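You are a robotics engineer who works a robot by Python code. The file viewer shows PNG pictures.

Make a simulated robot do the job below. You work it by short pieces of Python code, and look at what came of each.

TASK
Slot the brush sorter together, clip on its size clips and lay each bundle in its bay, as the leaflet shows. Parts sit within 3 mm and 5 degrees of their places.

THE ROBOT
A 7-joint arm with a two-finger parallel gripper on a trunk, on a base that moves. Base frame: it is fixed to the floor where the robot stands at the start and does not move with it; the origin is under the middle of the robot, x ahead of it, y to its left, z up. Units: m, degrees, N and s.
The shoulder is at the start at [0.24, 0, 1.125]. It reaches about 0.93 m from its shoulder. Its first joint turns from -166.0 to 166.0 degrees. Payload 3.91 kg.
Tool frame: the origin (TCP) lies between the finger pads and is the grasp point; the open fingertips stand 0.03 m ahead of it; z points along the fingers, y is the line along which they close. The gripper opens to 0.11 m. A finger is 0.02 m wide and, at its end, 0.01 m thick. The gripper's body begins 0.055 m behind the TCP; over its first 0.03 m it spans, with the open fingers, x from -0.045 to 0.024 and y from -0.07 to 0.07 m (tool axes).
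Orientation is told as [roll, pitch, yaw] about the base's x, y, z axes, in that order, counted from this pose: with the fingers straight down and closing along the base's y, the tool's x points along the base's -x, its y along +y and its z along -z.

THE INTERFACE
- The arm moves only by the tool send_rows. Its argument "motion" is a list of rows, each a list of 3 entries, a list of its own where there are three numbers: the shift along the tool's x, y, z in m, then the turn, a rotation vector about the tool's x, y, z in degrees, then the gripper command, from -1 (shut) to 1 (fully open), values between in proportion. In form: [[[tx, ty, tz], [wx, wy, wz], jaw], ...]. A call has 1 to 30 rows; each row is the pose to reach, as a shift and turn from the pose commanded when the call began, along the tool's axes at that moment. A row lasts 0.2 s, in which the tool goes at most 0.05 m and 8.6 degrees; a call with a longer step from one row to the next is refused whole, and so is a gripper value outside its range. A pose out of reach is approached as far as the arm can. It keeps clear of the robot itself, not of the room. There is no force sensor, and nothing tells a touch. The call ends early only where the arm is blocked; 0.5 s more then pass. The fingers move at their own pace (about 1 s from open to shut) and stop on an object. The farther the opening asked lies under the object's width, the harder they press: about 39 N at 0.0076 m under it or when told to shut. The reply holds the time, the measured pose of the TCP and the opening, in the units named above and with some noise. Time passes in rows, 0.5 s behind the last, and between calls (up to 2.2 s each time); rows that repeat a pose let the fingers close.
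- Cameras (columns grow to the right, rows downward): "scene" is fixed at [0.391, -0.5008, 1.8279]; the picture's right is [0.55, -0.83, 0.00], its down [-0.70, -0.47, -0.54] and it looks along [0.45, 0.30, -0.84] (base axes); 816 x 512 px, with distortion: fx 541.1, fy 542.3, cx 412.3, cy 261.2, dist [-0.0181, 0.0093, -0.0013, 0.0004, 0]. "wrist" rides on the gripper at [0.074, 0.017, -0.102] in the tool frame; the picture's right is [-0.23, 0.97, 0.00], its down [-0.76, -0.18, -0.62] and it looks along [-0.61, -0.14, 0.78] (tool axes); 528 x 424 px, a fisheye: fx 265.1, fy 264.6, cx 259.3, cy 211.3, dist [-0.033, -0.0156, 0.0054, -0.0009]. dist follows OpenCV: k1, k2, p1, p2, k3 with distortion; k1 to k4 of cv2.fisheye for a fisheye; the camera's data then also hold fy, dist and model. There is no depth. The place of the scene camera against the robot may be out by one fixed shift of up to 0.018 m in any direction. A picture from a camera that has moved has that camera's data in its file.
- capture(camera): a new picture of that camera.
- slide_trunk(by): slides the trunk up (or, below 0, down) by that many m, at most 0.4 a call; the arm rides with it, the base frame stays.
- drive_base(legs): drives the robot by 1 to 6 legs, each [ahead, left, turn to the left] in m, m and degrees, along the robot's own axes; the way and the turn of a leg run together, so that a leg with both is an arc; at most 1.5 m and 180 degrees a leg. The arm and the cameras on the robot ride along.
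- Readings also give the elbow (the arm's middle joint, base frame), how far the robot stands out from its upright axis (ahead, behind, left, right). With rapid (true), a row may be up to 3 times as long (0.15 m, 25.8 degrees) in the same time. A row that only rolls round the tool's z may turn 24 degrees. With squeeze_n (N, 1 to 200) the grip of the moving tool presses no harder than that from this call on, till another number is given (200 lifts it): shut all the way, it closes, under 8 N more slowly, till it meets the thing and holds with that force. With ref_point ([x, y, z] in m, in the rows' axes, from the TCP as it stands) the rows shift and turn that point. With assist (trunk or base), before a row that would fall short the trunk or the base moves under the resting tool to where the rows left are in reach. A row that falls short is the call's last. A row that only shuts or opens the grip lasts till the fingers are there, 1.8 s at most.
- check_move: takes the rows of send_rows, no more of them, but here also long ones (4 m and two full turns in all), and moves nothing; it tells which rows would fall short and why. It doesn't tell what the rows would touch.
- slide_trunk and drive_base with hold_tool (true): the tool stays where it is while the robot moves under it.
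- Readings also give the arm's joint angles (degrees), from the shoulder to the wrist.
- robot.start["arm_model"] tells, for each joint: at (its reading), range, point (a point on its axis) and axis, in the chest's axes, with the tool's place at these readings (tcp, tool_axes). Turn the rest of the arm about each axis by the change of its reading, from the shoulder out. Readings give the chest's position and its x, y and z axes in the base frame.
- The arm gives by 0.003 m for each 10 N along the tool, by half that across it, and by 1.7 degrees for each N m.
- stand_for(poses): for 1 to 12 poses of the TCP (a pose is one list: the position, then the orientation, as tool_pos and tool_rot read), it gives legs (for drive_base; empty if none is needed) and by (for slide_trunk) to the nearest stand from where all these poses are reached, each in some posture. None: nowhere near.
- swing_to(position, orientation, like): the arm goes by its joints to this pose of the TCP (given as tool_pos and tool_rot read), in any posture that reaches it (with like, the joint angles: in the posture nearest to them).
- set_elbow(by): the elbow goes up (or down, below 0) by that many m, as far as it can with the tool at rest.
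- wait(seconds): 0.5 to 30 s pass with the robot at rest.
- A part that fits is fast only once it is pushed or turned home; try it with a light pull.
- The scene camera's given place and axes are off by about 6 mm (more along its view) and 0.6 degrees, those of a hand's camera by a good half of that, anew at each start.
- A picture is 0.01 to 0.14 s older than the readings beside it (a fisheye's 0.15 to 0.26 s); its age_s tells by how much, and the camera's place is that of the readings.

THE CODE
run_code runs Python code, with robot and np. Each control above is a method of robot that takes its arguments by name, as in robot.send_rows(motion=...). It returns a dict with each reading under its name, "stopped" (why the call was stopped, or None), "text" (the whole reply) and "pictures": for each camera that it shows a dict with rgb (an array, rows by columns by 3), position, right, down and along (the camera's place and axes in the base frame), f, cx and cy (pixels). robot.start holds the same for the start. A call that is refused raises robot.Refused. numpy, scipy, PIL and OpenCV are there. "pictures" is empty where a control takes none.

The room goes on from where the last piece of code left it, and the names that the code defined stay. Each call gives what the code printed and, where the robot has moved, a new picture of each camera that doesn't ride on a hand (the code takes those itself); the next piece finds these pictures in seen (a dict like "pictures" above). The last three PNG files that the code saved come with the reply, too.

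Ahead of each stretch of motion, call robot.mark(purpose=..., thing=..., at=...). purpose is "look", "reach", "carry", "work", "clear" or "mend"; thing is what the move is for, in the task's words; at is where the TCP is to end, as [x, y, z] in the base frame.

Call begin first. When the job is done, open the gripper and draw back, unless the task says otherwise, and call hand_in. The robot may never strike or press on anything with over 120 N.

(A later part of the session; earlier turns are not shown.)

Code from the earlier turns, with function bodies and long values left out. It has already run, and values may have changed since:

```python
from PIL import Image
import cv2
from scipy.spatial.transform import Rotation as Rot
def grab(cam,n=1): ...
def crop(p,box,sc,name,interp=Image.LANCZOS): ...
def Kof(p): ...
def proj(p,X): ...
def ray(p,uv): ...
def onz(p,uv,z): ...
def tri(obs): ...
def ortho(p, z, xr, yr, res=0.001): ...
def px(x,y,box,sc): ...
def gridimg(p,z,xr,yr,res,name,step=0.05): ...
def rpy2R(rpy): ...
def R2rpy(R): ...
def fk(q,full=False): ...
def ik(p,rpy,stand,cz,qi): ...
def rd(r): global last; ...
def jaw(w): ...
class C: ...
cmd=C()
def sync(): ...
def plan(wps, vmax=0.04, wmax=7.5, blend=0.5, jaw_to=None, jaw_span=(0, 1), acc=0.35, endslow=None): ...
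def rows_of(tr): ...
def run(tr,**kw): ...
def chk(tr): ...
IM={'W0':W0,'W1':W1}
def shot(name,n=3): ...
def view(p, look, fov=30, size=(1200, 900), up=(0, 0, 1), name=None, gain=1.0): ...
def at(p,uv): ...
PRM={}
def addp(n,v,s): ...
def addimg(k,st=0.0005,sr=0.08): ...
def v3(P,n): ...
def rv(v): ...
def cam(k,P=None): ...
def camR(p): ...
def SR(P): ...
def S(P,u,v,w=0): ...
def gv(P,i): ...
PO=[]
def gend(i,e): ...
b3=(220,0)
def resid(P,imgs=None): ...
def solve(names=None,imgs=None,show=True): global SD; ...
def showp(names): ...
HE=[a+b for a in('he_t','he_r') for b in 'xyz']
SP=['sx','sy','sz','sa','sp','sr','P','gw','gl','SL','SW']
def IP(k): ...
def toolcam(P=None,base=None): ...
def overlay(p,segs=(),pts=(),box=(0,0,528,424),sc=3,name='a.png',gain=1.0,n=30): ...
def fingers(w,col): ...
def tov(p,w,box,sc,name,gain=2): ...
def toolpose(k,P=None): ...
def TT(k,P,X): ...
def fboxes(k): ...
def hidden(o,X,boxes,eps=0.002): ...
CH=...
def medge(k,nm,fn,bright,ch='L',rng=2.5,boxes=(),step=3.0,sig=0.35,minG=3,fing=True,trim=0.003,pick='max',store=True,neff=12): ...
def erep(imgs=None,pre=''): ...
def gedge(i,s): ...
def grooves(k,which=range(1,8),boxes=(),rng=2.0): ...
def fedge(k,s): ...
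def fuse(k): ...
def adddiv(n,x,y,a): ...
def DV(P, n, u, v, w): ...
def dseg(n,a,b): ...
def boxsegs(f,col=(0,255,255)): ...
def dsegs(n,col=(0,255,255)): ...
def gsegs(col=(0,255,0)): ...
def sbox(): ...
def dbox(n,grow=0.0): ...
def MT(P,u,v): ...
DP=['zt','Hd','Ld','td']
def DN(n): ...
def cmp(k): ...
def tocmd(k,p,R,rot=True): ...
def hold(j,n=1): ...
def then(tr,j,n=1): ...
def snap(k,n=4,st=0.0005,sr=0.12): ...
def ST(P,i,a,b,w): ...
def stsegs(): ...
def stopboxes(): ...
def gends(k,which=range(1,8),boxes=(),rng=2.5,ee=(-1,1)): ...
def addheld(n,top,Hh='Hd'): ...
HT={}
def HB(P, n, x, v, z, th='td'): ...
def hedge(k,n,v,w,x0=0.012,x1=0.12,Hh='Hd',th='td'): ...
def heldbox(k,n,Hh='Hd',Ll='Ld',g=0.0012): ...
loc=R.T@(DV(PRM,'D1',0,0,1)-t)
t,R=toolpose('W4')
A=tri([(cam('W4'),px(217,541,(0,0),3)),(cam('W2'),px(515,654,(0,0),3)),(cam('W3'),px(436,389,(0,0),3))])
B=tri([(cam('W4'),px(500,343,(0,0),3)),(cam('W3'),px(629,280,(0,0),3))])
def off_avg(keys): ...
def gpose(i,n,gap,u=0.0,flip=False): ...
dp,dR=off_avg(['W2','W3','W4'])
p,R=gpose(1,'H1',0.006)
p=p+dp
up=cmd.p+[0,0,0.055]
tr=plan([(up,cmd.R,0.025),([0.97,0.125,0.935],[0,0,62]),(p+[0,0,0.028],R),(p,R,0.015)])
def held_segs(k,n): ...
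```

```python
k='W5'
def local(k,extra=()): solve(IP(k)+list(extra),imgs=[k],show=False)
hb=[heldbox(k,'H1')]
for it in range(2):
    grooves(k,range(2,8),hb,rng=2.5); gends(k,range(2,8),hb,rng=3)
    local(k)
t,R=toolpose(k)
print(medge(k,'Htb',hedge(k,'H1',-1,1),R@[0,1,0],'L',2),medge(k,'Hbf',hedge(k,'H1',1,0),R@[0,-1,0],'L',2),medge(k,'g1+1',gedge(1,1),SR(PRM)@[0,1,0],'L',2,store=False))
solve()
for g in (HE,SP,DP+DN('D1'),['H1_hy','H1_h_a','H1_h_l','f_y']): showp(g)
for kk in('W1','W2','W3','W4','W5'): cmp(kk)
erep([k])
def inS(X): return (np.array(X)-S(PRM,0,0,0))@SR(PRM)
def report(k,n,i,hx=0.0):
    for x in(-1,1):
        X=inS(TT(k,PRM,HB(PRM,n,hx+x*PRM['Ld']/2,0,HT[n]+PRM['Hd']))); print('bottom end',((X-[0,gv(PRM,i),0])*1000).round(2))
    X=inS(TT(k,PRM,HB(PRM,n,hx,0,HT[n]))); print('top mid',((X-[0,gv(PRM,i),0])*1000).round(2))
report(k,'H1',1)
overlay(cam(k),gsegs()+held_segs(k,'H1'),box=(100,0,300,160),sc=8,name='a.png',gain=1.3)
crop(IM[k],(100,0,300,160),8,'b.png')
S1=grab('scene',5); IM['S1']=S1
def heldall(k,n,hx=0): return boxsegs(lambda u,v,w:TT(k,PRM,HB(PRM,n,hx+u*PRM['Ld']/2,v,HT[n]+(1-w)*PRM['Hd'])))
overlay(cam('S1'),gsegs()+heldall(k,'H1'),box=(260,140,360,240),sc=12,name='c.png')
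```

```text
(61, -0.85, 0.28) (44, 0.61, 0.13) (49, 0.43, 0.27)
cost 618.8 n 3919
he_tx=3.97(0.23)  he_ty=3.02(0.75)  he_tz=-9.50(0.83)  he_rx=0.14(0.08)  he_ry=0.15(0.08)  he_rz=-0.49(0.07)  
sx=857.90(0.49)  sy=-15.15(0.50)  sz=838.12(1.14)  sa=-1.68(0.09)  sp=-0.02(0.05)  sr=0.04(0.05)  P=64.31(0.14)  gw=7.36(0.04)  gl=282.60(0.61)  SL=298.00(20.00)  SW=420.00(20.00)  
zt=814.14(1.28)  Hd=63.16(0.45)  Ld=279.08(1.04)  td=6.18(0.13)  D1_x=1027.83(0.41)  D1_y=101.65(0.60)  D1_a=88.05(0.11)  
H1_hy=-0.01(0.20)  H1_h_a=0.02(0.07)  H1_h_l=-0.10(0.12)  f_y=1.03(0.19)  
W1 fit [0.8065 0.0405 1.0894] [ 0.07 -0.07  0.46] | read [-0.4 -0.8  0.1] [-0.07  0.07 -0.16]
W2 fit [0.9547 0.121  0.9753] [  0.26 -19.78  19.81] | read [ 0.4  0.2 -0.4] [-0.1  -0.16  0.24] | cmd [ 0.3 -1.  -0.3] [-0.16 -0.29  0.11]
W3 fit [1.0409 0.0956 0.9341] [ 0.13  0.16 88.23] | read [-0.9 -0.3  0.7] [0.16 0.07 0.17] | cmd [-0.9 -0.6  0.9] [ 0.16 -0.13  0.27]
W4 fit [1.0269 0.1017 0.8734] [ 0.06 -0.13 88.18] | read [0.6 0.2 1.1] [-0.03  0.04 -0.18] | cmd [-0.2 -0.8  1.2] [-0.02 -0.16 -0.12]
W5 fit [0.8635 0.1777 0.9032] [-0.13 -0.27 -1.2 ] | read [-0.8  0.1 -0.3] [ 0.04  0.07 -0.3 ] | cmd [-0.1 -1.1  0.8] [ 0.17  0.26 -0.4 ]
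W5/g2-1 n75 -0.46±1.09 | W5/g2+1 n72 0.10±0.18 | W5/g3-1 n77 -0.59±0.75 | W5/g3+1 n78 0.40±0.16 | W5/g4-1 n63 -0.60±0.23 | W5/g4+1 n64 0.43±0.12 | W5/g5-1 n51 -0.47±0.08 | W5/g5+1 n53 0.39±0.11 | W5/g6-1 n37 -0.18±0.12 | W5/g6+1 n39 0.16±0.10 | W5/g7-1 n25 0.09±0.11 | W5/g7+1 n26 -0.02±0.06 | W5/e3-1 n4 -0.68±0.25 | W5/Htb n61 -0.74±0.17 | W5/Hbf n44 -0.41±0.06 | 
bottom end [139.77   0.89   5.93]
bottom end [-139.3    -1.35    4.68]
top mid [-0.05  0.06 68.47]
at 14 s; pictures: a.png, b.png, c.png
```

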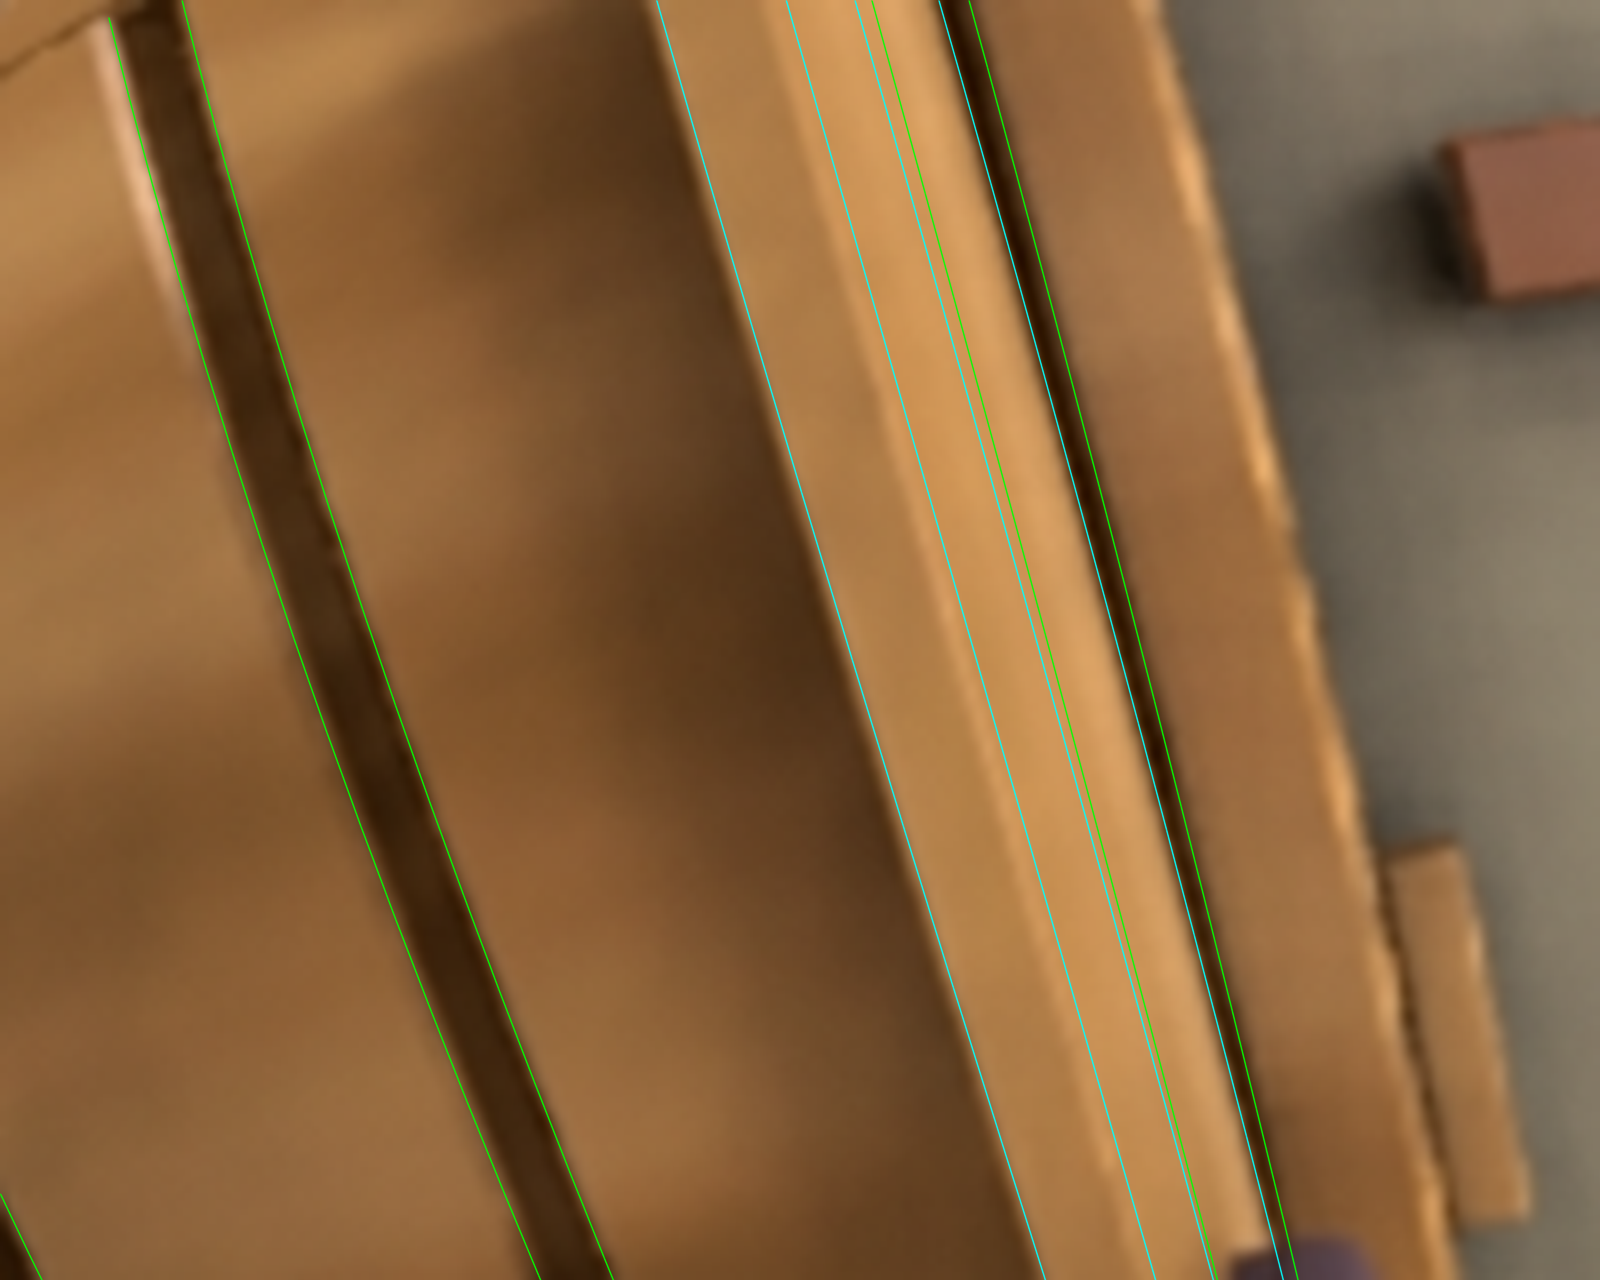

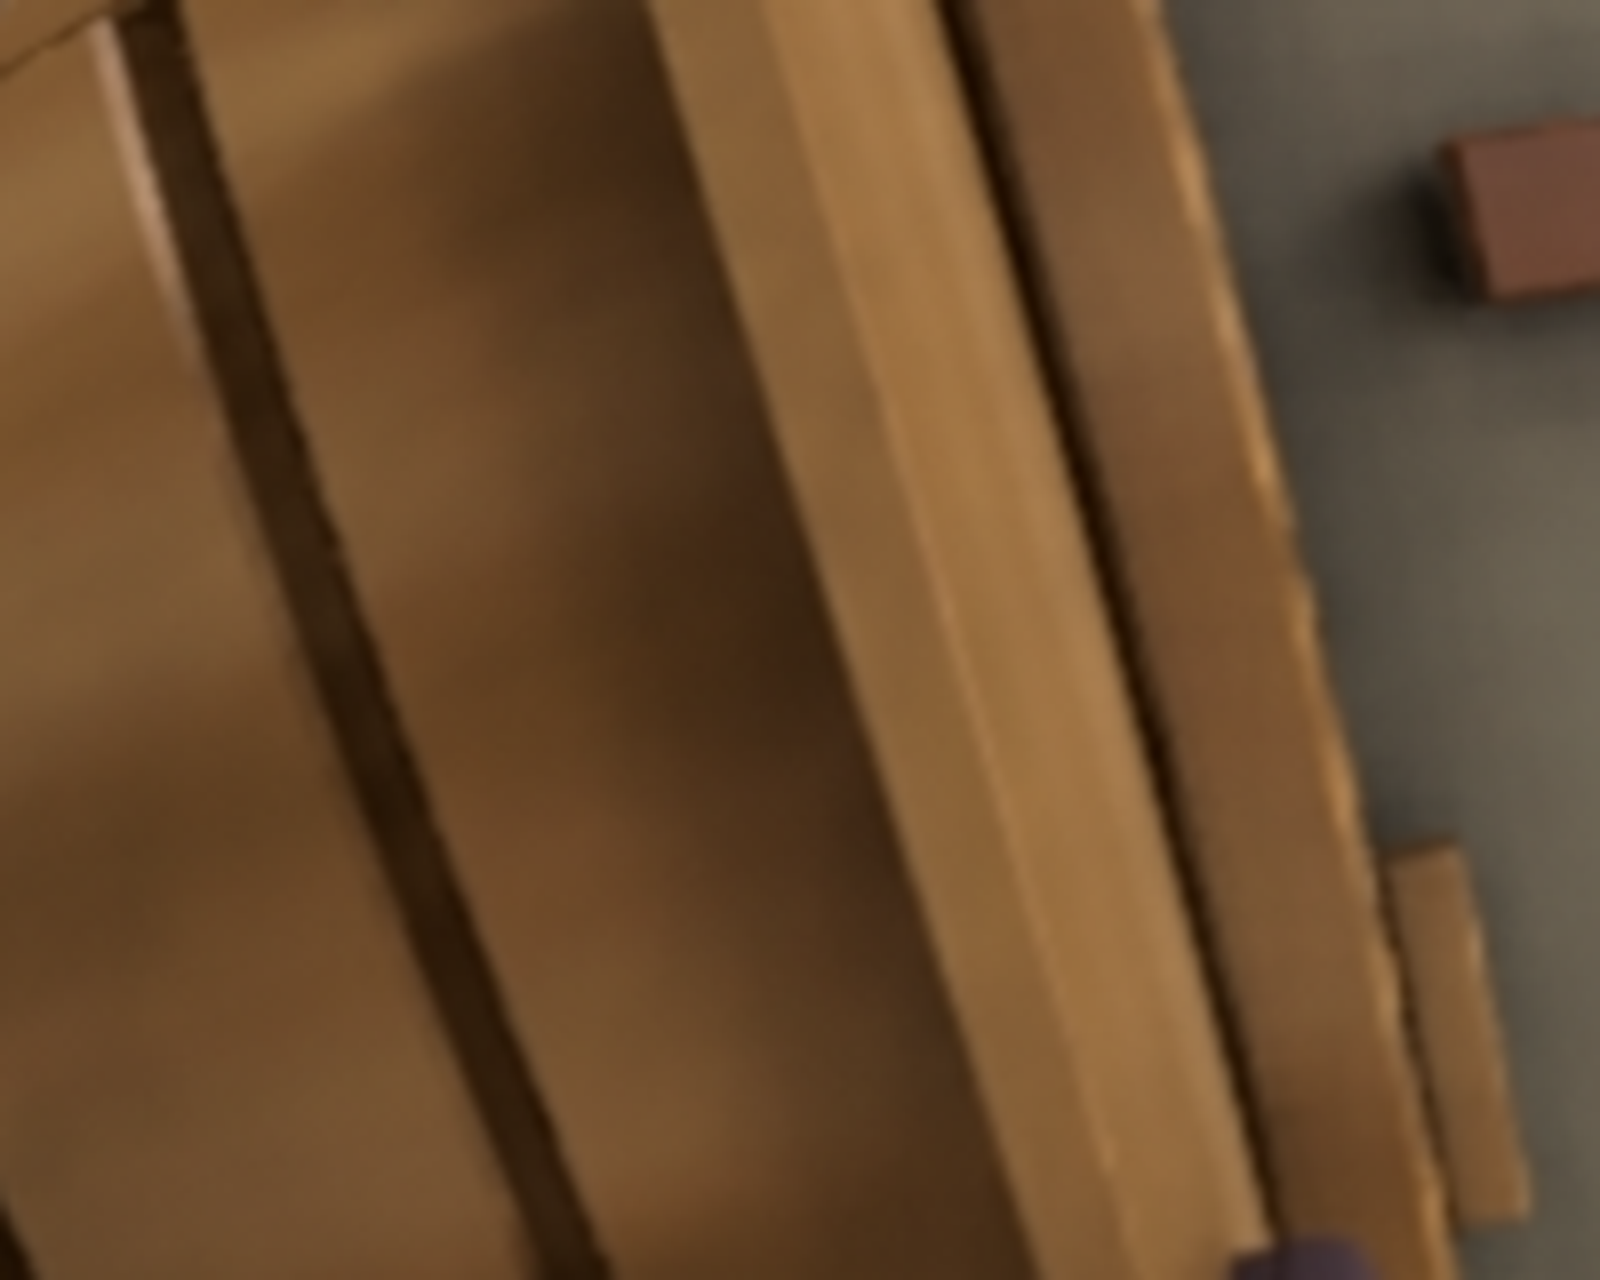

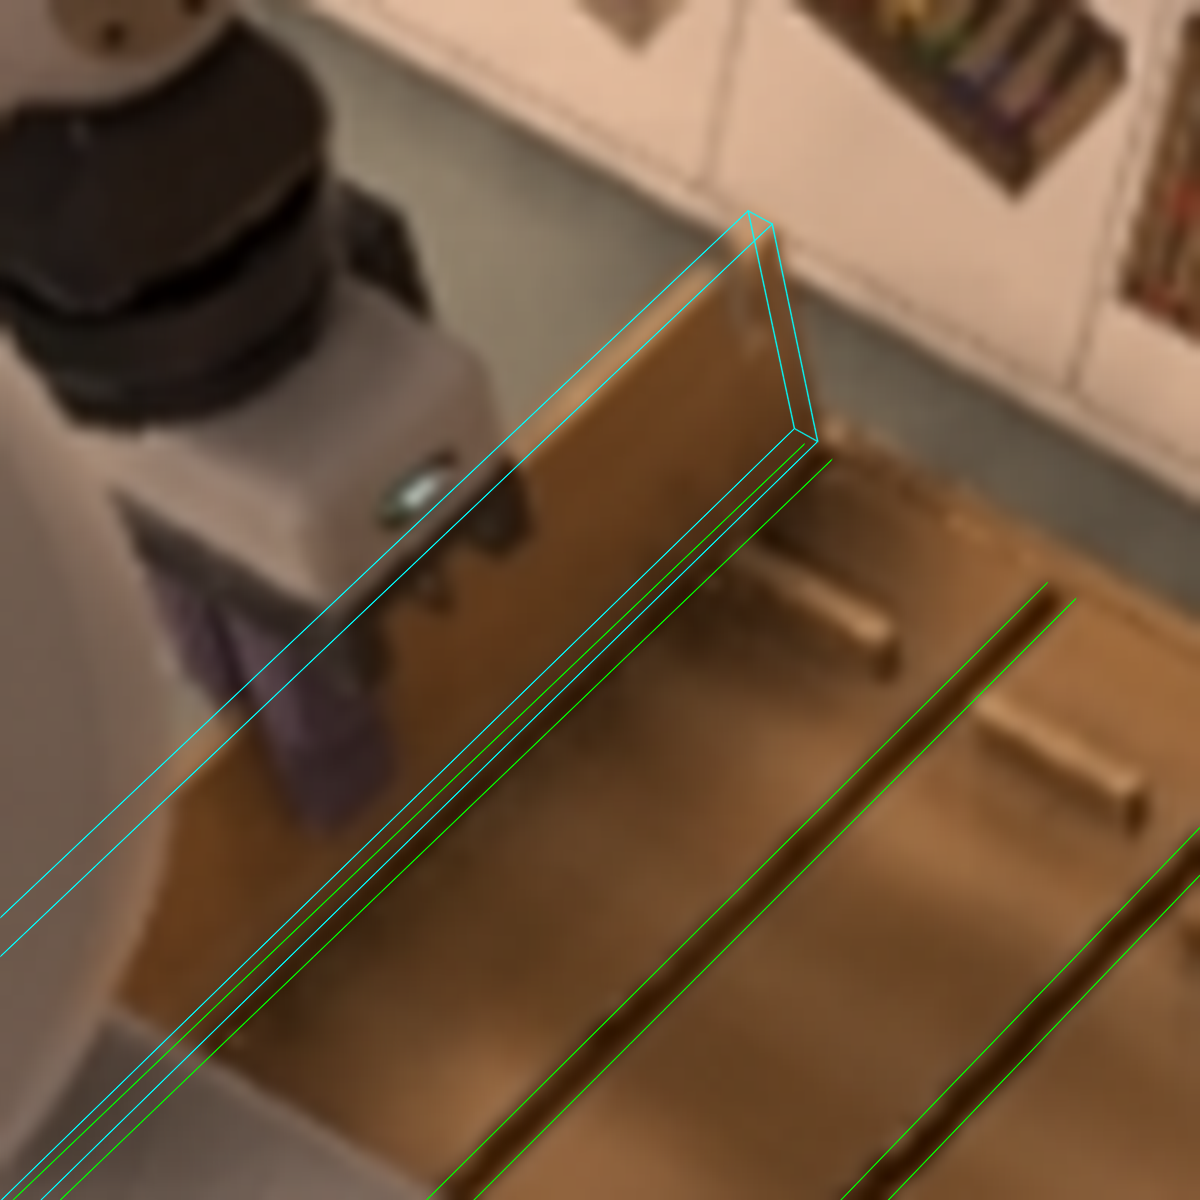

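```python
def prof(k,i,u0,u1,vv,w=0.0):
    c=cam(k); us=np.linspace(u0,u1,40); g=(c['rgbf']@CH['L']).astype(np.float32)
    X=np.array([[S(PRM,u,gv(PRM,i)+v,w) for v in vv] for u in us]); uv=proj(c,X.reshape(-1,3)).astype(np.float32).reshape(len(us),len(vv),2)
    cs=inS(c['position']); ang=np.degrees(np.arctan2(cs[1]-gv(PRM,i),cs[2]))
    return cv2.remap(g,uv[...,0],uv[...,1],cv2.INTER_CUBIC).mean(0),ang
def plot(curves,x,name,W=500,Hh=260,cols=3,xt=None):
    rows=(len(curves)+cols-1)//cols; im=np.full((rows*Hh,cols*W,3),255,np.uint8)
    for n,(lab,y) in enumerate(curves):
        ox,oy=(n%cols)*W,(n//cols)*Hh
        fx=lambda a:ox+10+(a-x[0])/(x[-1]-x[0])*(W-20)
        for t_ in (xt if xt is not None else np.arange(np.ceil(x[0]),x[-1]+.1)):
            cv2.line(im,(int(fx(t_)),oy+20),(int(fx(t_)),oy+Hh-20),(255,150,150) if t_==0 else (220,220,220),1); cv2.putText(im,'%g'%t_,(int(fx(t_))-6,oy+Hh-6),0,0.35,(0,0,0),1)
        yy_=oy+Hh-22-(y-y.min())/(np.ptp(y)+1e-9)*(Hh-50)
        cv2.polylines(im,[np.round(np.c_[fx(x),yy_]*16).astype(np.int32)],False,(0,0,200),1,cv2.LINE_AA,4); cv2.putText(im,lab+' %d..%d'%(y.min(),y.max()),(ox+10,oy+15),0,0.5,(0,0,0),1)
    Image.fromarray(im).save(name)
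vv=np.arange(-0.009,0.00901,0.0001); cu=[]
for k,i,u0,u1 in [('W4',3,0.11,0.135),('W4',3,0.03,0.07),('W4',2,0.11,0.135),('W4',2,0.03,0.08),('W3',3,0.03,0.07),('W3',2,0.03,0.08),('W5',2,-0.135,-0.115),('W5',2,-0.09,-0.04),('W5',3,-0.09,-0.04),('W2',1,0.03,0.08),('W2',2,0.03,0.08),('W2',3,0.03,0.07),('W5',1,-0.09,-0.04),('W1',3,-0.1,0.0),('W2',4,0.03,0.07)]:
    y,a=prof(k,i,u0,u1,vv); cu.append(('%s g%d u%.2f cam %.0f deg'%(k,i,u0,a),y))
plot(cu,vv*1000,'a.png')
```

```text
at 14 s; pictures: a.png
```

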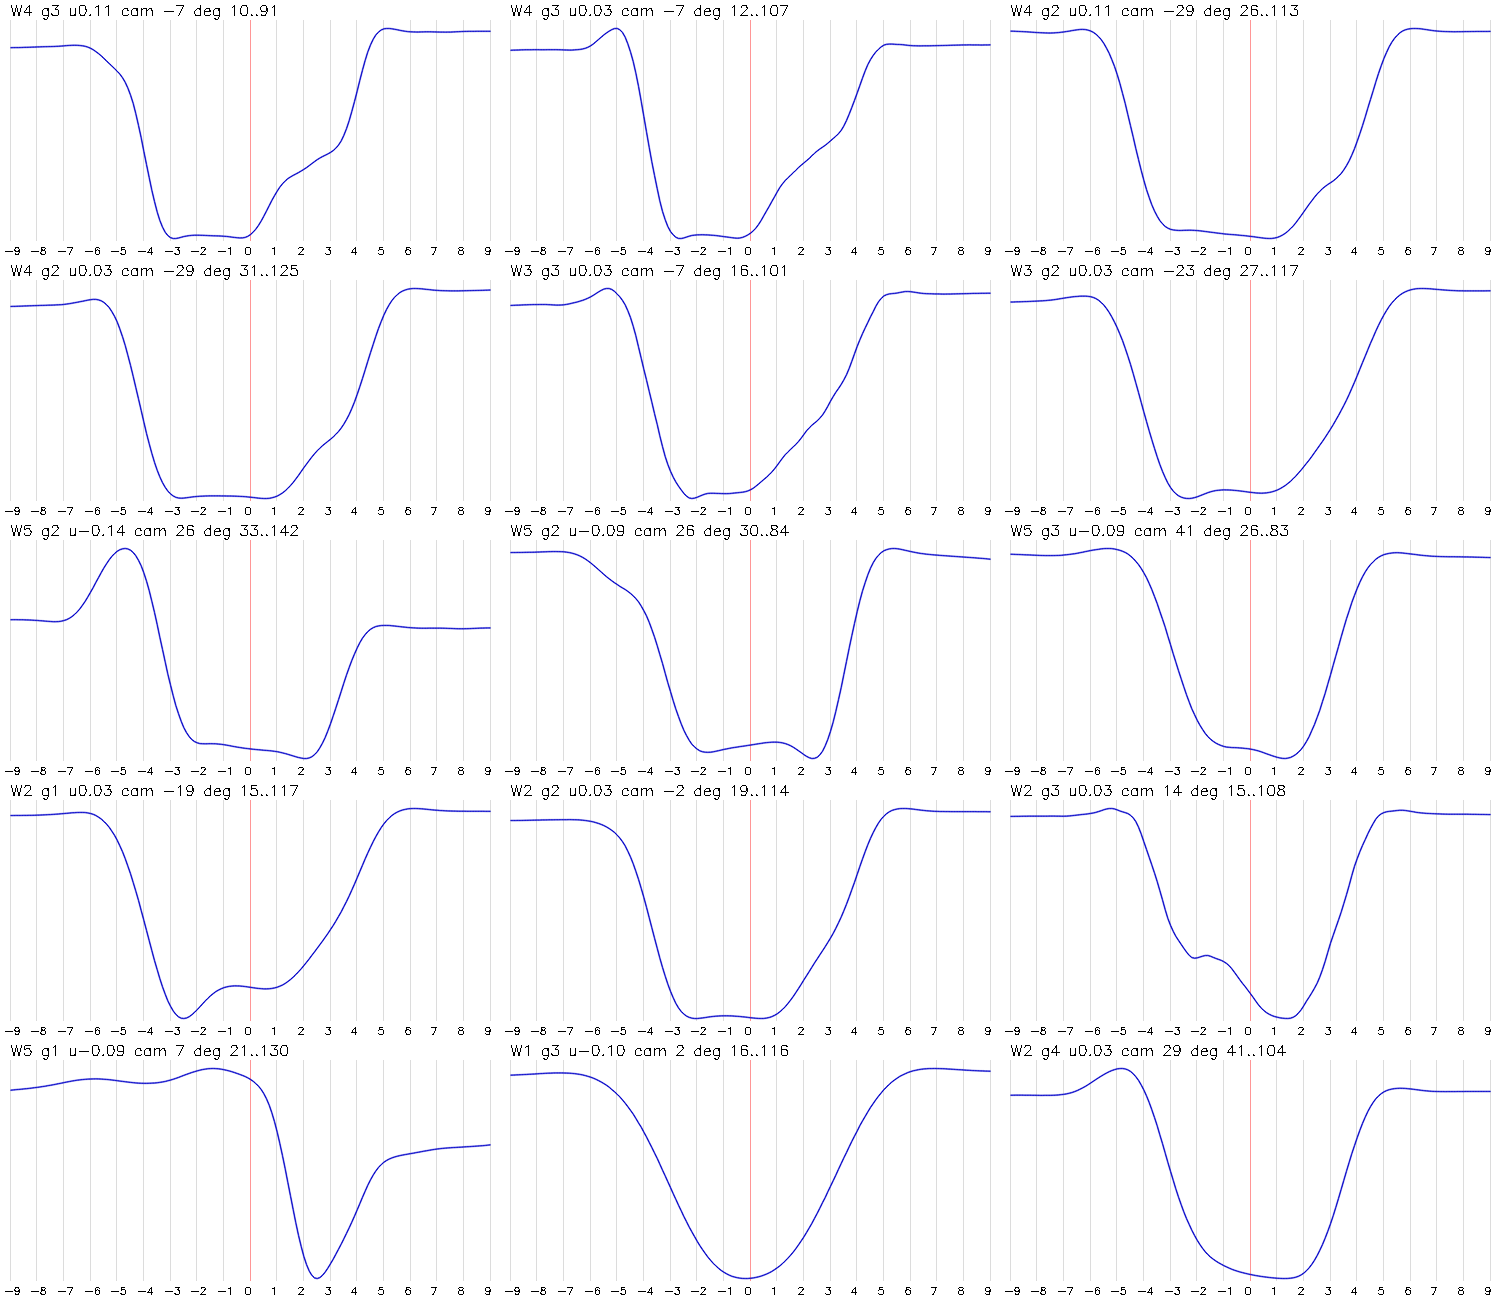

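```python
addp('gw',0.0068,0.0003); addp('gb',0.0014,0.0002); addp('fb',0,0.5)
def gedge(i,s):
    def f(P):
        v,w=((-P['gw']/2,-P['gb']) if s<0 else (P['gw']/2+P['gb'],0))
        return (S(P,-P['gl']/2,gv(P,i)+v,w),S(P,P['gl']/2,gv(P,i)+v,w))
    return f
def grooves(k,which=range(1,8),boxes=(),rng=2.0):
    c=cam(k)
    for i in which:
        a=proj(c,[S(PRM,0,gv(PRM,i)+s*0.004) for s in(-1,1)]); wpx=np.linalg.norm(a[0]-a[1])
        for s in(-1,1):
            sg=0.35 if wpx>7 else (0.6 if wpx>4.5 else 0.9)
            if k[0]=='S': sg=0.5
            medge(k,'g%d%+d'%(i,s),gedge(i,s),SR(PRM)@[0,s,0],'L',rng,list(boxes)+stopboxes(),minG=5,pick='bright' if s>0 else 'max',trim=0.006,sig=sg)
def addheld(n,top,loose=1.0):
    addp(n+'_hy',0,0.0004*loose); addp(n+'_h_a',0,np.radians(0.12*loose)); addp(n+'_h_l',0,np.radians(0.2*loose)); HT[n]=top
addheld('H1b',-0.0035,0.7)
def heldedges(k,n,ch='L',rng=2,Hh='Hd',x1=0.12):
    t,R=toolpose(k)
    return medge(k,'Htb',hedge(k,n,-1,1,Hh=Hh,x1=x1),R@[0,1,0],ch,rng),medge(k,'Hbf',hedge(k,n,1,0,Hh=Hh,x1=x1),R@[0,-1,0],ch,rng)
PRM['sy']-=0.0005
for it in range(2):
    for kk in('W1','W2','W3','W4','S0'): grooves(kk)
    grooves('W5',range(2,8),hb); medge('W5','g1+1',gedge(1,1),SR(PRM)@[0,1,0],'L',2)
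    print(heldedges('W5','H1b'))
    solve()
for g in (HE,SP+['gb'],DP+DN('D1'),['H1_hy','H1_h_a','H1_h_l','H1b_hy','H1b_h_a','H1b_h_l']): showp(g)
for kk in('W1','W2','W3','W4','W5'): cmp(kk)
erep(['W5','W4']); report('W5','H1b',1)
t,R=toolpose('W4'); print('divider top centre in tool',R.T@(DV(PRM,'D1',0,0,1)-t))
```

```text
((61, -0.7, 0.18), (43, 0.55, 0.08))
cost 245.5 n 3964
((61, -0.01, 0.1), (44, 0.0, 0.06))
cost 243.7 n 3959
he_tx=3.95(0.22)  he_ty=3.07(0.66)  he_tz=-9.34(0.71)  he_rx=0.13(0.09)  he_ry=0.17(0.07)  he_rz=-0.48(0.06)  
sx=858.01(0.48)  sy=-15.69(0.50)  sz=838.70(1.00)  sa=-1.66(0.08)  sp=-0.03(0.05)  sr=0.04(0.05)  P=64.32(0.14)  gw=6.14(0.09)  gl=282.26(0.61)  SL=298.00(20.00)  SW=420.00(20.00)  gb=1.34(0.07)  
zt=814.82(1.15)  Hd=62.88(0.45)  Ld=278.67(1.05)  td=6.16(0.13)  D1_x=1027.76(0.41)  D1_y=101.71(0.61)  D1_a=88.08(0.11)  
H1_hy=0.26(0.17)  H1_h_a=0.08(0.07)  H1_h_l=-0.11(0.10)  H1b_hy=-0.22(0.17)  H1b_h_a=-0.06(0.07)  H1b_h_l=0.00(0.10)  
W1 fit [0.8065 0.0406 1.0895] [ 0.05 -0.07  0.5 ] | read [-0.4 -0.9  0. ] [-0.05  0.06 -0.2 ]
W2 fit [0.9547 0.1211 0.9754] [  0.25 -19.8   19.79] | read [ 0.4  0.1 -0.5] [-0.1  -0.14  0.26] | cmd [ 0.3 -1.1 -0.4] [-0.15 -0.26  0.12]
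W3 fit [1.0408 0.0955 0.9343] [ 0.1   0.13 88.26] | read [-0.8 -0.2  0.5] [0.14 0.1  0.14] | cmd [-0.8 -0.5  0.7] [ 0.13 -0.1   0.24]
W4 fit [1.0268 0.1018 0.8731] [ 0.14 -0.09 88.19] | read [0.7 0.1 1.4] [ 0.01 -0.04 -0.19] | cmd [-0.1 -0.9  1.4] [ 0.02 -0.25 -0.13]
W5 fit [0.8634 0.1775 0.9031] [-0.14 -0.28 -1.28] | read [-0.7  0.3 -0.2] [ 0.04  0.08 -0.22] | cmd [-0.1 -0.9  1. ] [ 0.17  0.27 -0.32]
W4/e2+1 n6 0.31±0.77 | W4/e3+1 n7 0.66±0.07 | W4/Htb n61 0.04±0.16 | W4/Hbf n43 -0.03±0.11 | W5/e3-1 n4 -0.64±0.25 | W4/g1-1 n67 -0.05±0.08 | W4/g1+1 n32 0.03±0.31 | W4/g2-1 n66 0.21±0.27 | W4/g2+1 n73 -0.22±0.06 | W4/g3-1 n67 0.22±0.09 | W4/g3+1 n68 -0.25±0.07 | W5/g2-1 n64 -0.04±0.11 | W5/g2+1 n72 0.03±0.15 | W5/g3-1 n77 -0.11±0.48 | W5/g3+1 n78 0.08±0.09 | W5/g4-1 n63 -0.14±0.23 | W5/g4+1 n63 0.02±0.05 | W5/g5-1 n51 -0.06±0.09 | W5/g5+1 n53 -0.02±0.05 | W5/g6-1 n37 0.16±0.13 | W5/g6+1 n39 -0.22±0.07 | W5/g7-1 n25 0.39±0.12 | W5/g7+1 n26 -0.39±0.05 | W5/g1+1 n49 -0.07±0.28 | W5/Htb n61 -0.00±0.10 | W5/Hbf n44 -0.00±0.06 | 
bottom end [139.47   0.99   5.46]
bottom end [-139.19   -1.16    4.23]
top mid [-0.14  0.1  67.72]
divider top centre in tool [ 0.0001 -0.0009 -0.0046]
at 14 s; pictures: none, as the robot has not moved
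```

```python
HT['H1b']=-0.0046
def held_T(k,n):
    # frame of the held board (origin: top middle, axes as the tool's) in the world
    t,R=toolpose(k); o=np.array(HB(PRM,n,HX.get(n,0.0),0,HT[n])); Rh=rv([-PRM[n+'_h_l'],0,PRM[n+'_h_a']])
    return t+R@o,R@Rh
HX={}
def corrected(k,n,p_top,R_des):
    # command that brings the held board's top middle to p_top with axes R_des
    ph,Rh=held_T(k,n); t,R=toolpose(k); dR=R_des@Rh.T
    t_new=p_top+dR@(t-ph)
    return IM[k]['cmdp']+(t_new-t), dR@IM[k]['cmdR']
def gtarget(k,n,i,gap,flip=False,du=0.0):
    return corrected(k,n,S(PRM,du,gv(PRM,i),gap+PRM['Hd']),SR(PRM)@rpy2R([0,0,180 if flip else 0]))
p,R=gtarget('W5','H1b',1,0.001); print(p-cmd.p,R2rpy(R))
robot.mark(purpose='carry',thing='divider',at=[float(a) for a in p])
run(plan([(p,R,0.005)]))
k='W6'; snap(k); addheld('H1c',-0.0046,0.7)
def fit_hover(k,n,i,others=(),which=None):
    hb=[heldbox(k,n)]+list(others); which=[j for j in range(1,8) if j!=i] if which is None else which
    for it in range(2):
        grooves(k,which,hb,rng=3 if it==0 else 2); gends(k,which,hb,rng=3)
        r_=heldedges(k,n); local(k,[n+'_hy',n+'_h_a',n+'_h_l'])
    print(r_); cmp(k); erep([k]); showp([n+'_hy',n+'_h_a',n+'_h_l']); report(k,n,i,HX.get(n,0))
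fit_hover(k,'H1c',1)
overlay(cam(k),gsegs()+held_segs(k,'H1c'),box=(100,0,300,160),sc=8,name='a.png',gain=1.3)
```

```text
[ 0.0001 -0.0001 -0.0049] [ 0.206   0.2452 -2.0408]
t 14.6 stop None pos [0.8626, 0.1777, 0.8982] rot [0.3, 0.1, -2.0] w 0.0054 q [-105.4, 85.2, 89.5, 116.2, 94.5, 92.7, 171.6] base [0.3238, -0.1486, 0.3] chest z 1.122
   rows 3 err mm [-0.9  1.2 -0.9] deg [ 0.09 -0.15  0.04]
((61, 0.05, 0.1), (44, 0.06, 0.06))
W6 fit [0.8638 0.1775 0.898 ] [ 0.44  0.06 -1.79] | read [-1.2  0.2  0.2] [-0.14  0.05 -0.21] | cmd [-0.3 -1.   1.1] [-0.22  0.2  -0.25]
W6/g2-1 n70 -0.05±0.35 | W6/g2+1 n74 -0.05±0.10 | W6/g3-1 n76 -0.05±0.34 | W6/g3+1 n77 0.15±0.10 | W6/g4-1 n62 -0.03±0.08 | W6/g4+1 n64 0.12±0.05 | W6/g5-1 n49 -0.02±0.09 | W6/g5+1 n50 0.02±0.04 | W6/g6-1 n37 0.25±0.10 | W6/g6+1 n38 -0.23±0.06 | W6/g7-1 n24 0.40±0.12 | W6/g7+1 n25 -0.46±0.07 | W6/e3-1 n4 -1.27±0.42 | W6/Htb n61 0.04±0.10 | W6/Hbf n44 -0.06±0.06 | 
H1c_hy=-0.08(0.07)  H1c_h_a=-0.05(0.06)  H1c_h_l=-0.21(0.07)  
bottom end [139.45   0.34   0.68]
bottom end [-139.21    0.71    1.07]
top mid [ 0.21  0.33 63.75]
at 15 s; pictures: scene, a.png
```

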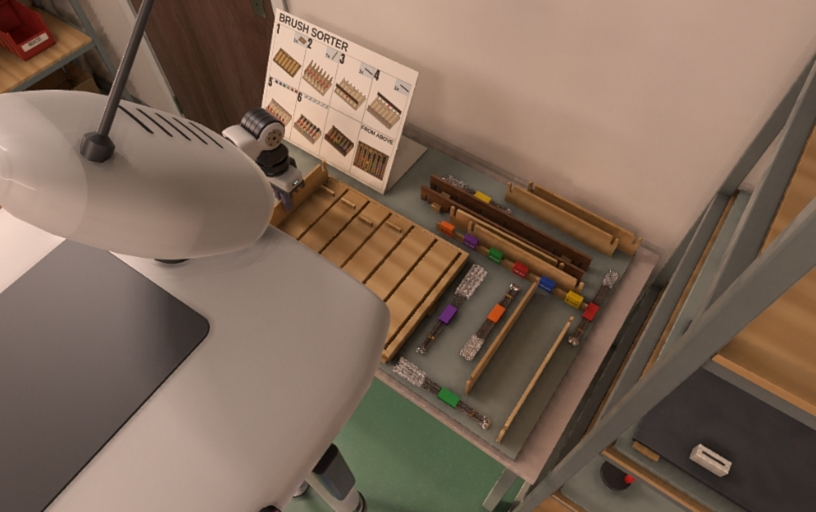

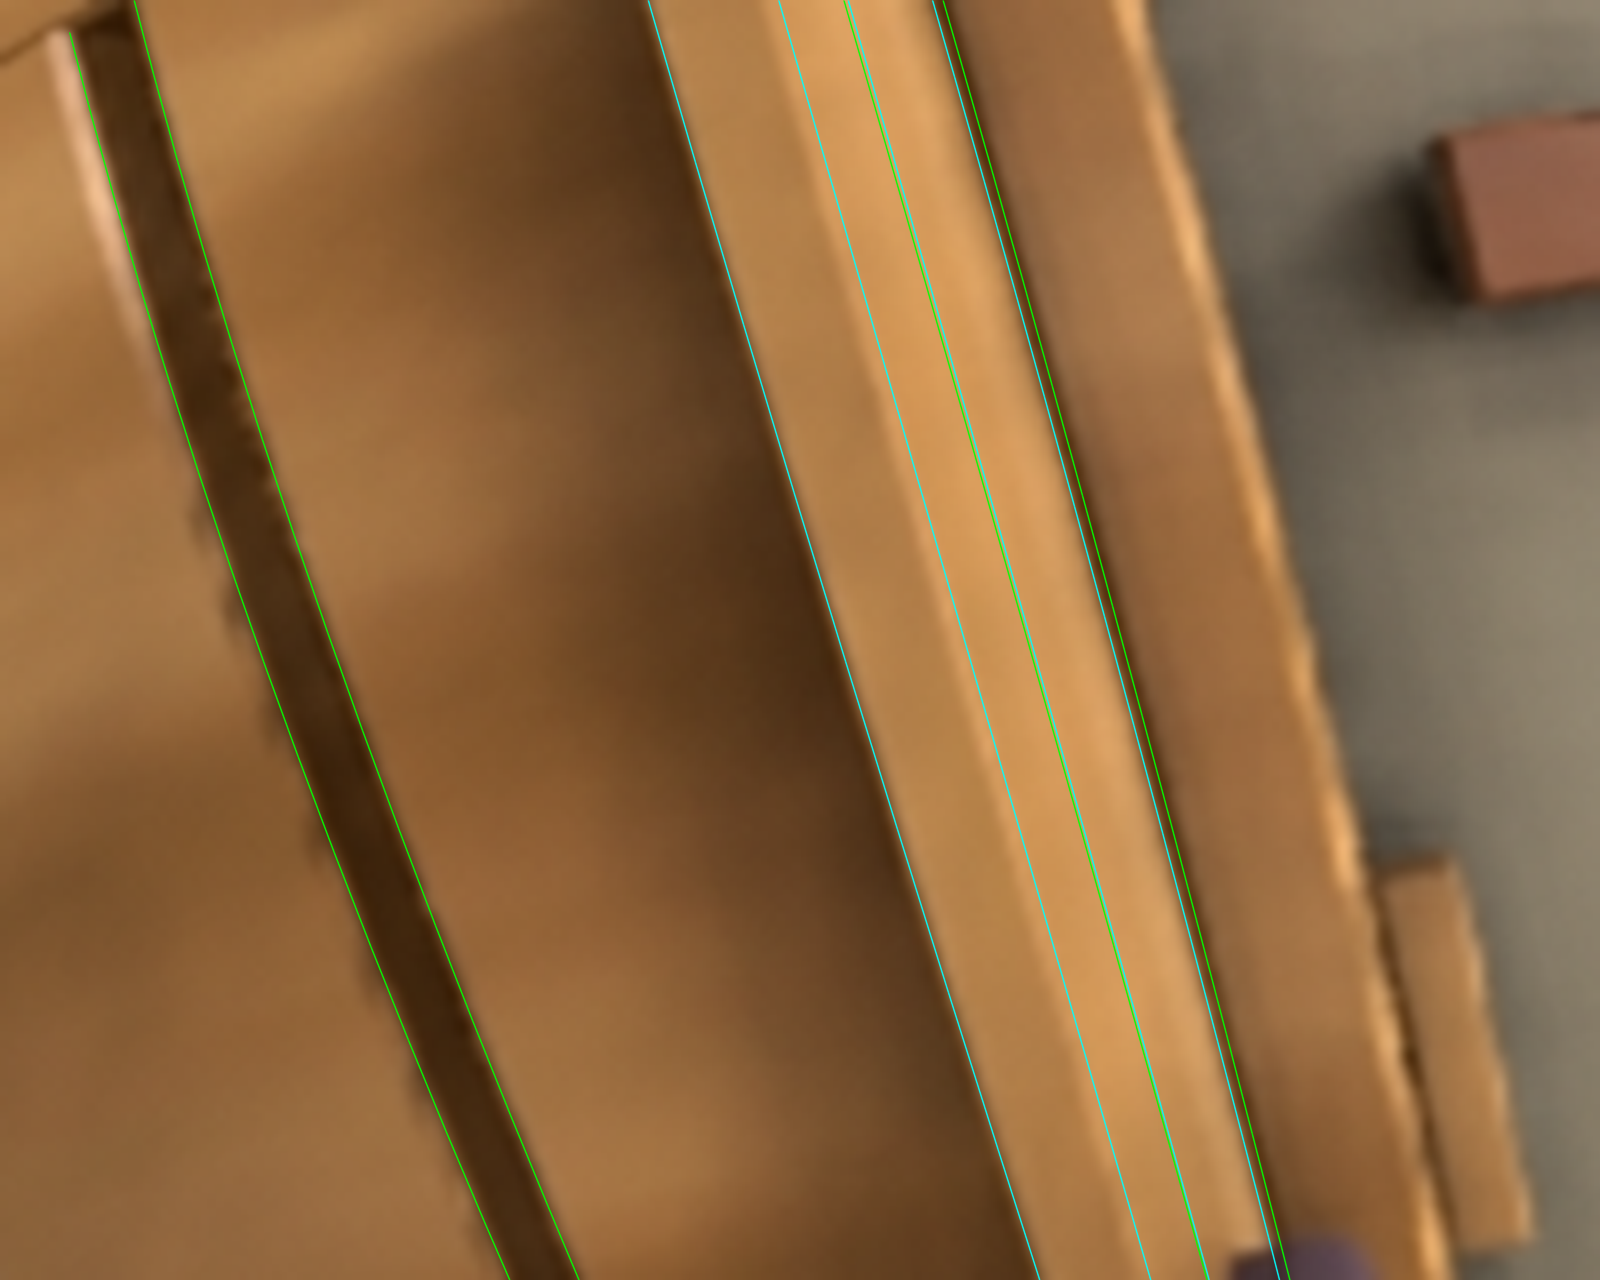

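```python
robot.mark(purpose='work',thing='divider',at=[float(a) for a in cmd.p+[0,0,-0.013]])
p0=cmd.p+SR(PRM)@[0,-0.00045,0]; R=cmd.R
tr=[(p0+[0,0,-d],R,-1) for d in (0.0005,0.002,0.0045,0.0075,0.0105,0.013)]
run(tr)
k='W7'; snap(k); addheld('H1d',-0.0046,0.7); fit_hover(k,'H1d',1)
overlay(cam(k),gsegs()+held_segs(k,'H1d'),box=(100,0,300,160),sc=6,name='a.png',gain=1.3)
```

```text
t 16.1 stop None pos [0.8631, 0.177, 0.8862] rot [0.3, 0.0, -2.0] w 0.0054 q [-105.5, 84.3, 91.0, 116.1, 95.8, 91.6, 171.7] base [0.3238, -0.1486, 0.3] chest z 1.122
   rows 6 err mm [-0.4  0.9  0.1] deg [ 0.09 -0.25  0.04]
((61, 0.16, 0.18), (44, 0.61, 0.13))
W7 fit [0.863  0.1775 0.8867] [ 0.34  0.06 -1.79] | read [ 0.1 -0.5 -0.5] [-0.04 -0.06 -0.21] | cmd [ 0.5 -1.4 -0.6] [-0.13  0.19 -0.25]
W7/g2-1 n76 -0.13±0.40 | W7/g2+1 n77 0.08±0.25 | W7/g3-1 n76 -0.09±0.26 | W7/g3+1 n77 0.08±0.07 | W7/g4-1 n59 -0.09±0.08 | W7/g4+1 n60 0.11±0.06 | W7/g5-1 n46 0.02±0.06 | W7/g5+1 n47 -0.02±0.07 | W7/g6-1 n33 0.30±0.12 | W7/g6+1 n35 -0.25±0.06 | W7/g7-1 n23 0.52±0.10 | W7/g7+1 n23 -0.45±0.06 | W7/Htb n61 0.18±0.09 | W7/Hbf n44 -0.33±0.05 | 
H1d_hy=-0.37(0.07)  H1d_h_a=-0.09(0.06)  H1d_h_l=-0.93(0.07)  
bottom end [138.65  -0.55 -10.67]
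bottom end [-140.01   -0.37  -10.26]
top mid [-0.58  0.24 52.41]
at 16 s; pictures: scene, a.png
```

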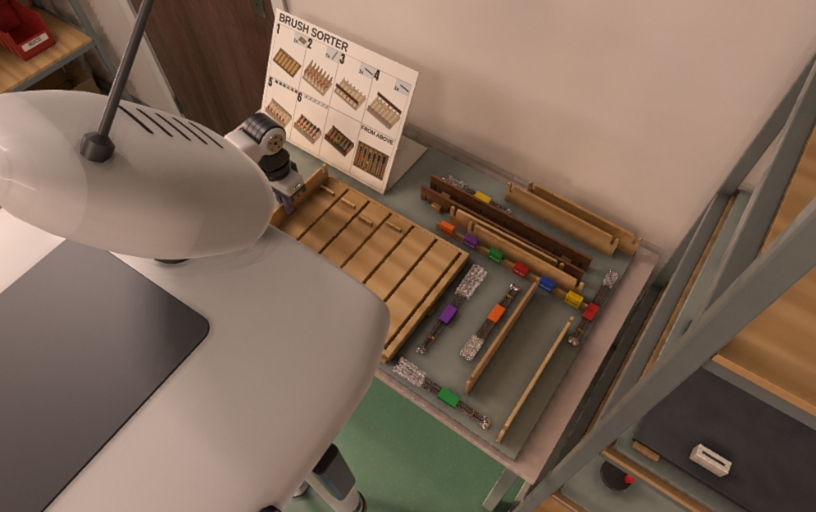

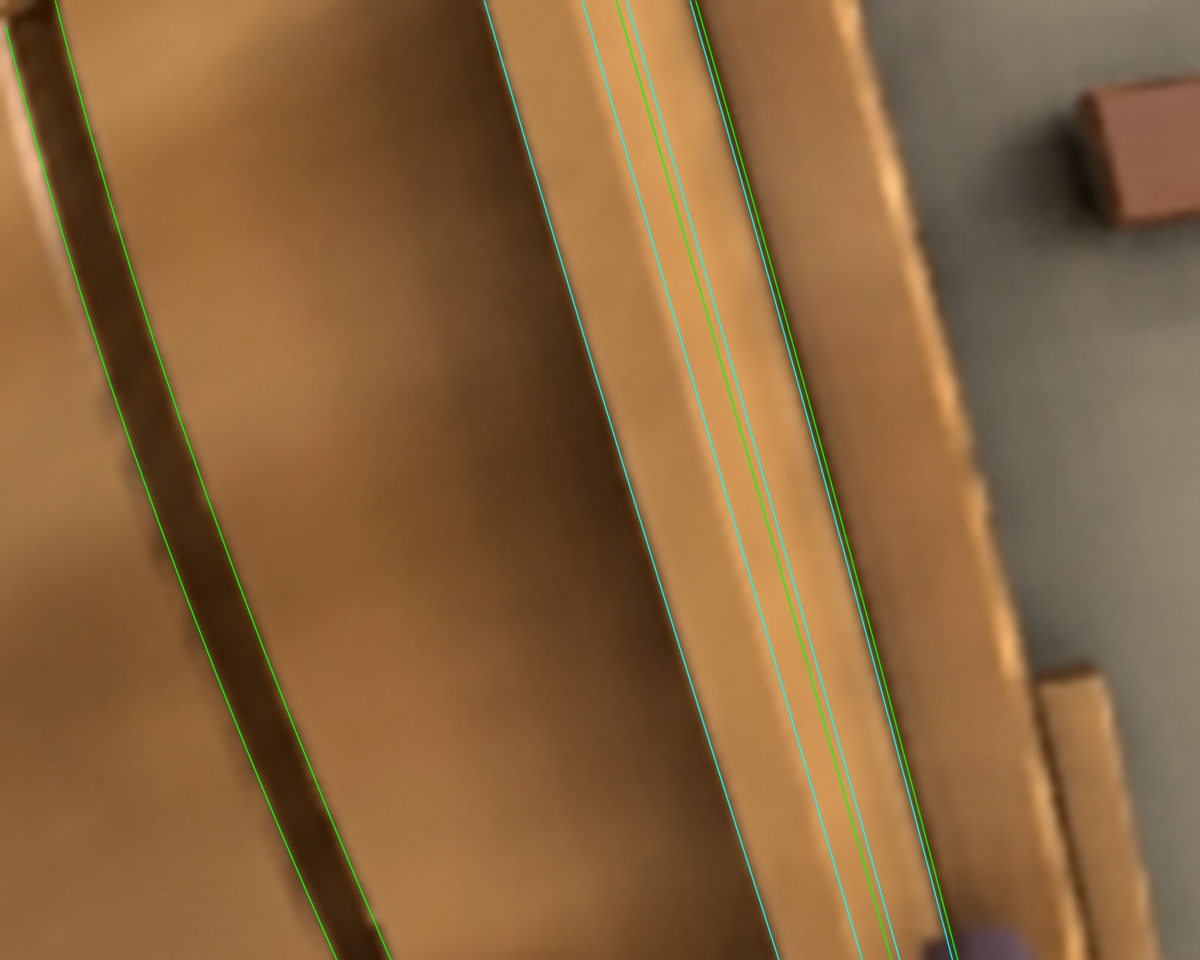

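```python
robot.mark(purpose='work',thing='divider',at=[float(a) for a in cmd.p+[0,0,-0.007]])
p0=cmd.p.copy()
run([(p0+[0,0,-d],cmd.R,-1) for d in (0.002,0.0045,0.007)])
k='W8'; snap(k); addheld('H1e',-0.0046,0.7); fit_hover(k,'H1e',1)
S1=grab('scene',4); IM['S2']=S1
overlay(cam('S2'),gsegs()+heldall(k,'H1e'),box=(260,140,360,240),sc=10,name='c.png')
```

```text
t 16.8 stop None pos [0.8631, 0.177, 0.886] rot [0.4, -0.1, -2.0] w 0.0054 q [-105.4, 84.3, 91.1, 115.9, 96.0, 91.5, 171.7] base [0.3238, -0.1486, 0.2] chest z 1.1217
   rows 3 err mm [-0.4  0.9  6.9] deg [ 0.19 -0.35  0.04]
((61, 0.0, 0.13), None)
W8 fit [0.8631 0.1777 0.8856] [ 0.55 -0.04 -1.81] | read [ 0.  -0.7  0.4] [-0.16 -0.06 -0.19] | cmd [ 0.4 -1.6 -6.5] [-0.34  0.3  -0.23]
W8/g2-1 n77 -0.12±0.12 | W8/g2+1 n78 -0.03±0.20 | W8/g3-1 n75 0.04±0.47 | W8/g3+1 n77 0.18±0.07 | W8/g4-1 n58 -0.03±0.09 | W8/g4+1 n59 0.20±0.09 | W8/g5-1 n45 0.04±0.07 | W8/g5+1 n46 -0.01±0.09 | W8/g6-1 n34 0.24±0.14 | W8/g6+1 n35 -0.35±0.08 | W8/g7-1 n22 0.33±0.17 | W8/g7+1 n24 -0.62±0.09 | W8/Htb n61 0.00±0.13 | 
H1e_hy=0.00(0.09)  H1e_h_a=-0.07(0.07)  H1e_h_l=-0.00(0.14)  
bottom end [138.85   0.81 -11.51]
bottom end [-139.82    1.25  -11.59]
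top mid [-0.51  0.47 51.32]
at 17 s; pictures: scene, c.png
```

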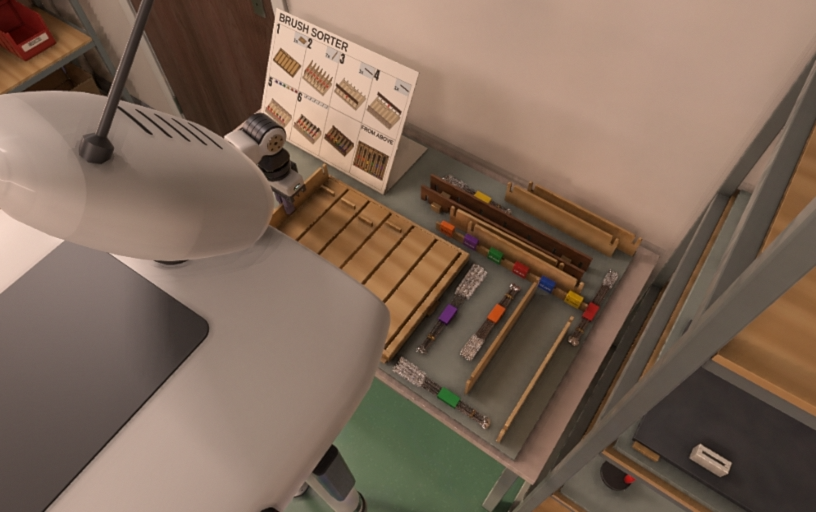

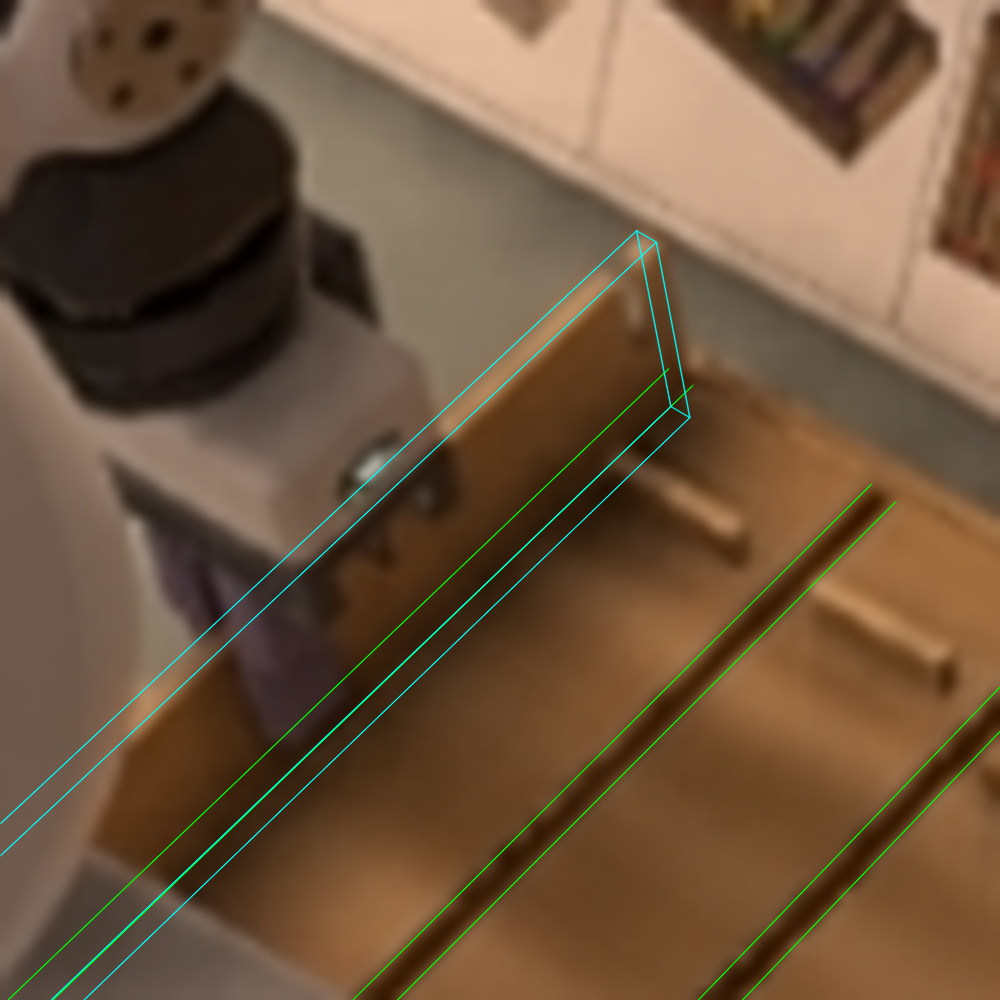

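```python
vv=np.arange(-0.007,0.00701,0.0001); cu=[]
for k,i,u0,u1 in [('W4',3,0.11,0.135),('W4',3,0.06,0.1),('W4',3,0.0,0.05),('W3',3,0.1,0.135),('W3',3,0.03,0.07),('W2',1,0.03,0.08),('W2',2,0.03,0.08),('W2',3,0.03,0.07),('W2',3,0.08,0.12)]:
    y,a=prof(k,i,u0,u1,vv); cu.append(('%s g%d u%.2f cam %.1f deg'%(k,i,u0,a),y))
plot(cu,vv*1000,'a.png')
c=cam('W2'); g=(c['rgbf']@CH['L']).astype(np.float32); uu=np.arange(0.11,0.155,0.0002); cu=[]
for i in (1,2,3):
    X=np.array([[S(PRM,u,gv(PRM,i)+v+(0.001 if i==3 else -0.001),0) for u in uu] for v in(-0.0007,0,0.0007)]); uv=proj(c,X.reshape(-1,3)).astype(np.float32).reshape(3,len(uu),2)
    cu.append(('g%d cam %s'%(i,inS(c['position']).round(3)),cv2.remap(g,uv[...,0],uv[...,1],cv2.INTER_CUBIC).mean(0)))
plot(cu,uu*1000,'b.png',xt=np.arange(110,156,5),Hh=400)
vp=view(cam('W2'),[1.09,-0.07,0.84],28,name='c.png',gain=1.7)
```

```text
at 17 s; pictures: a.png, b.png, c.png
```

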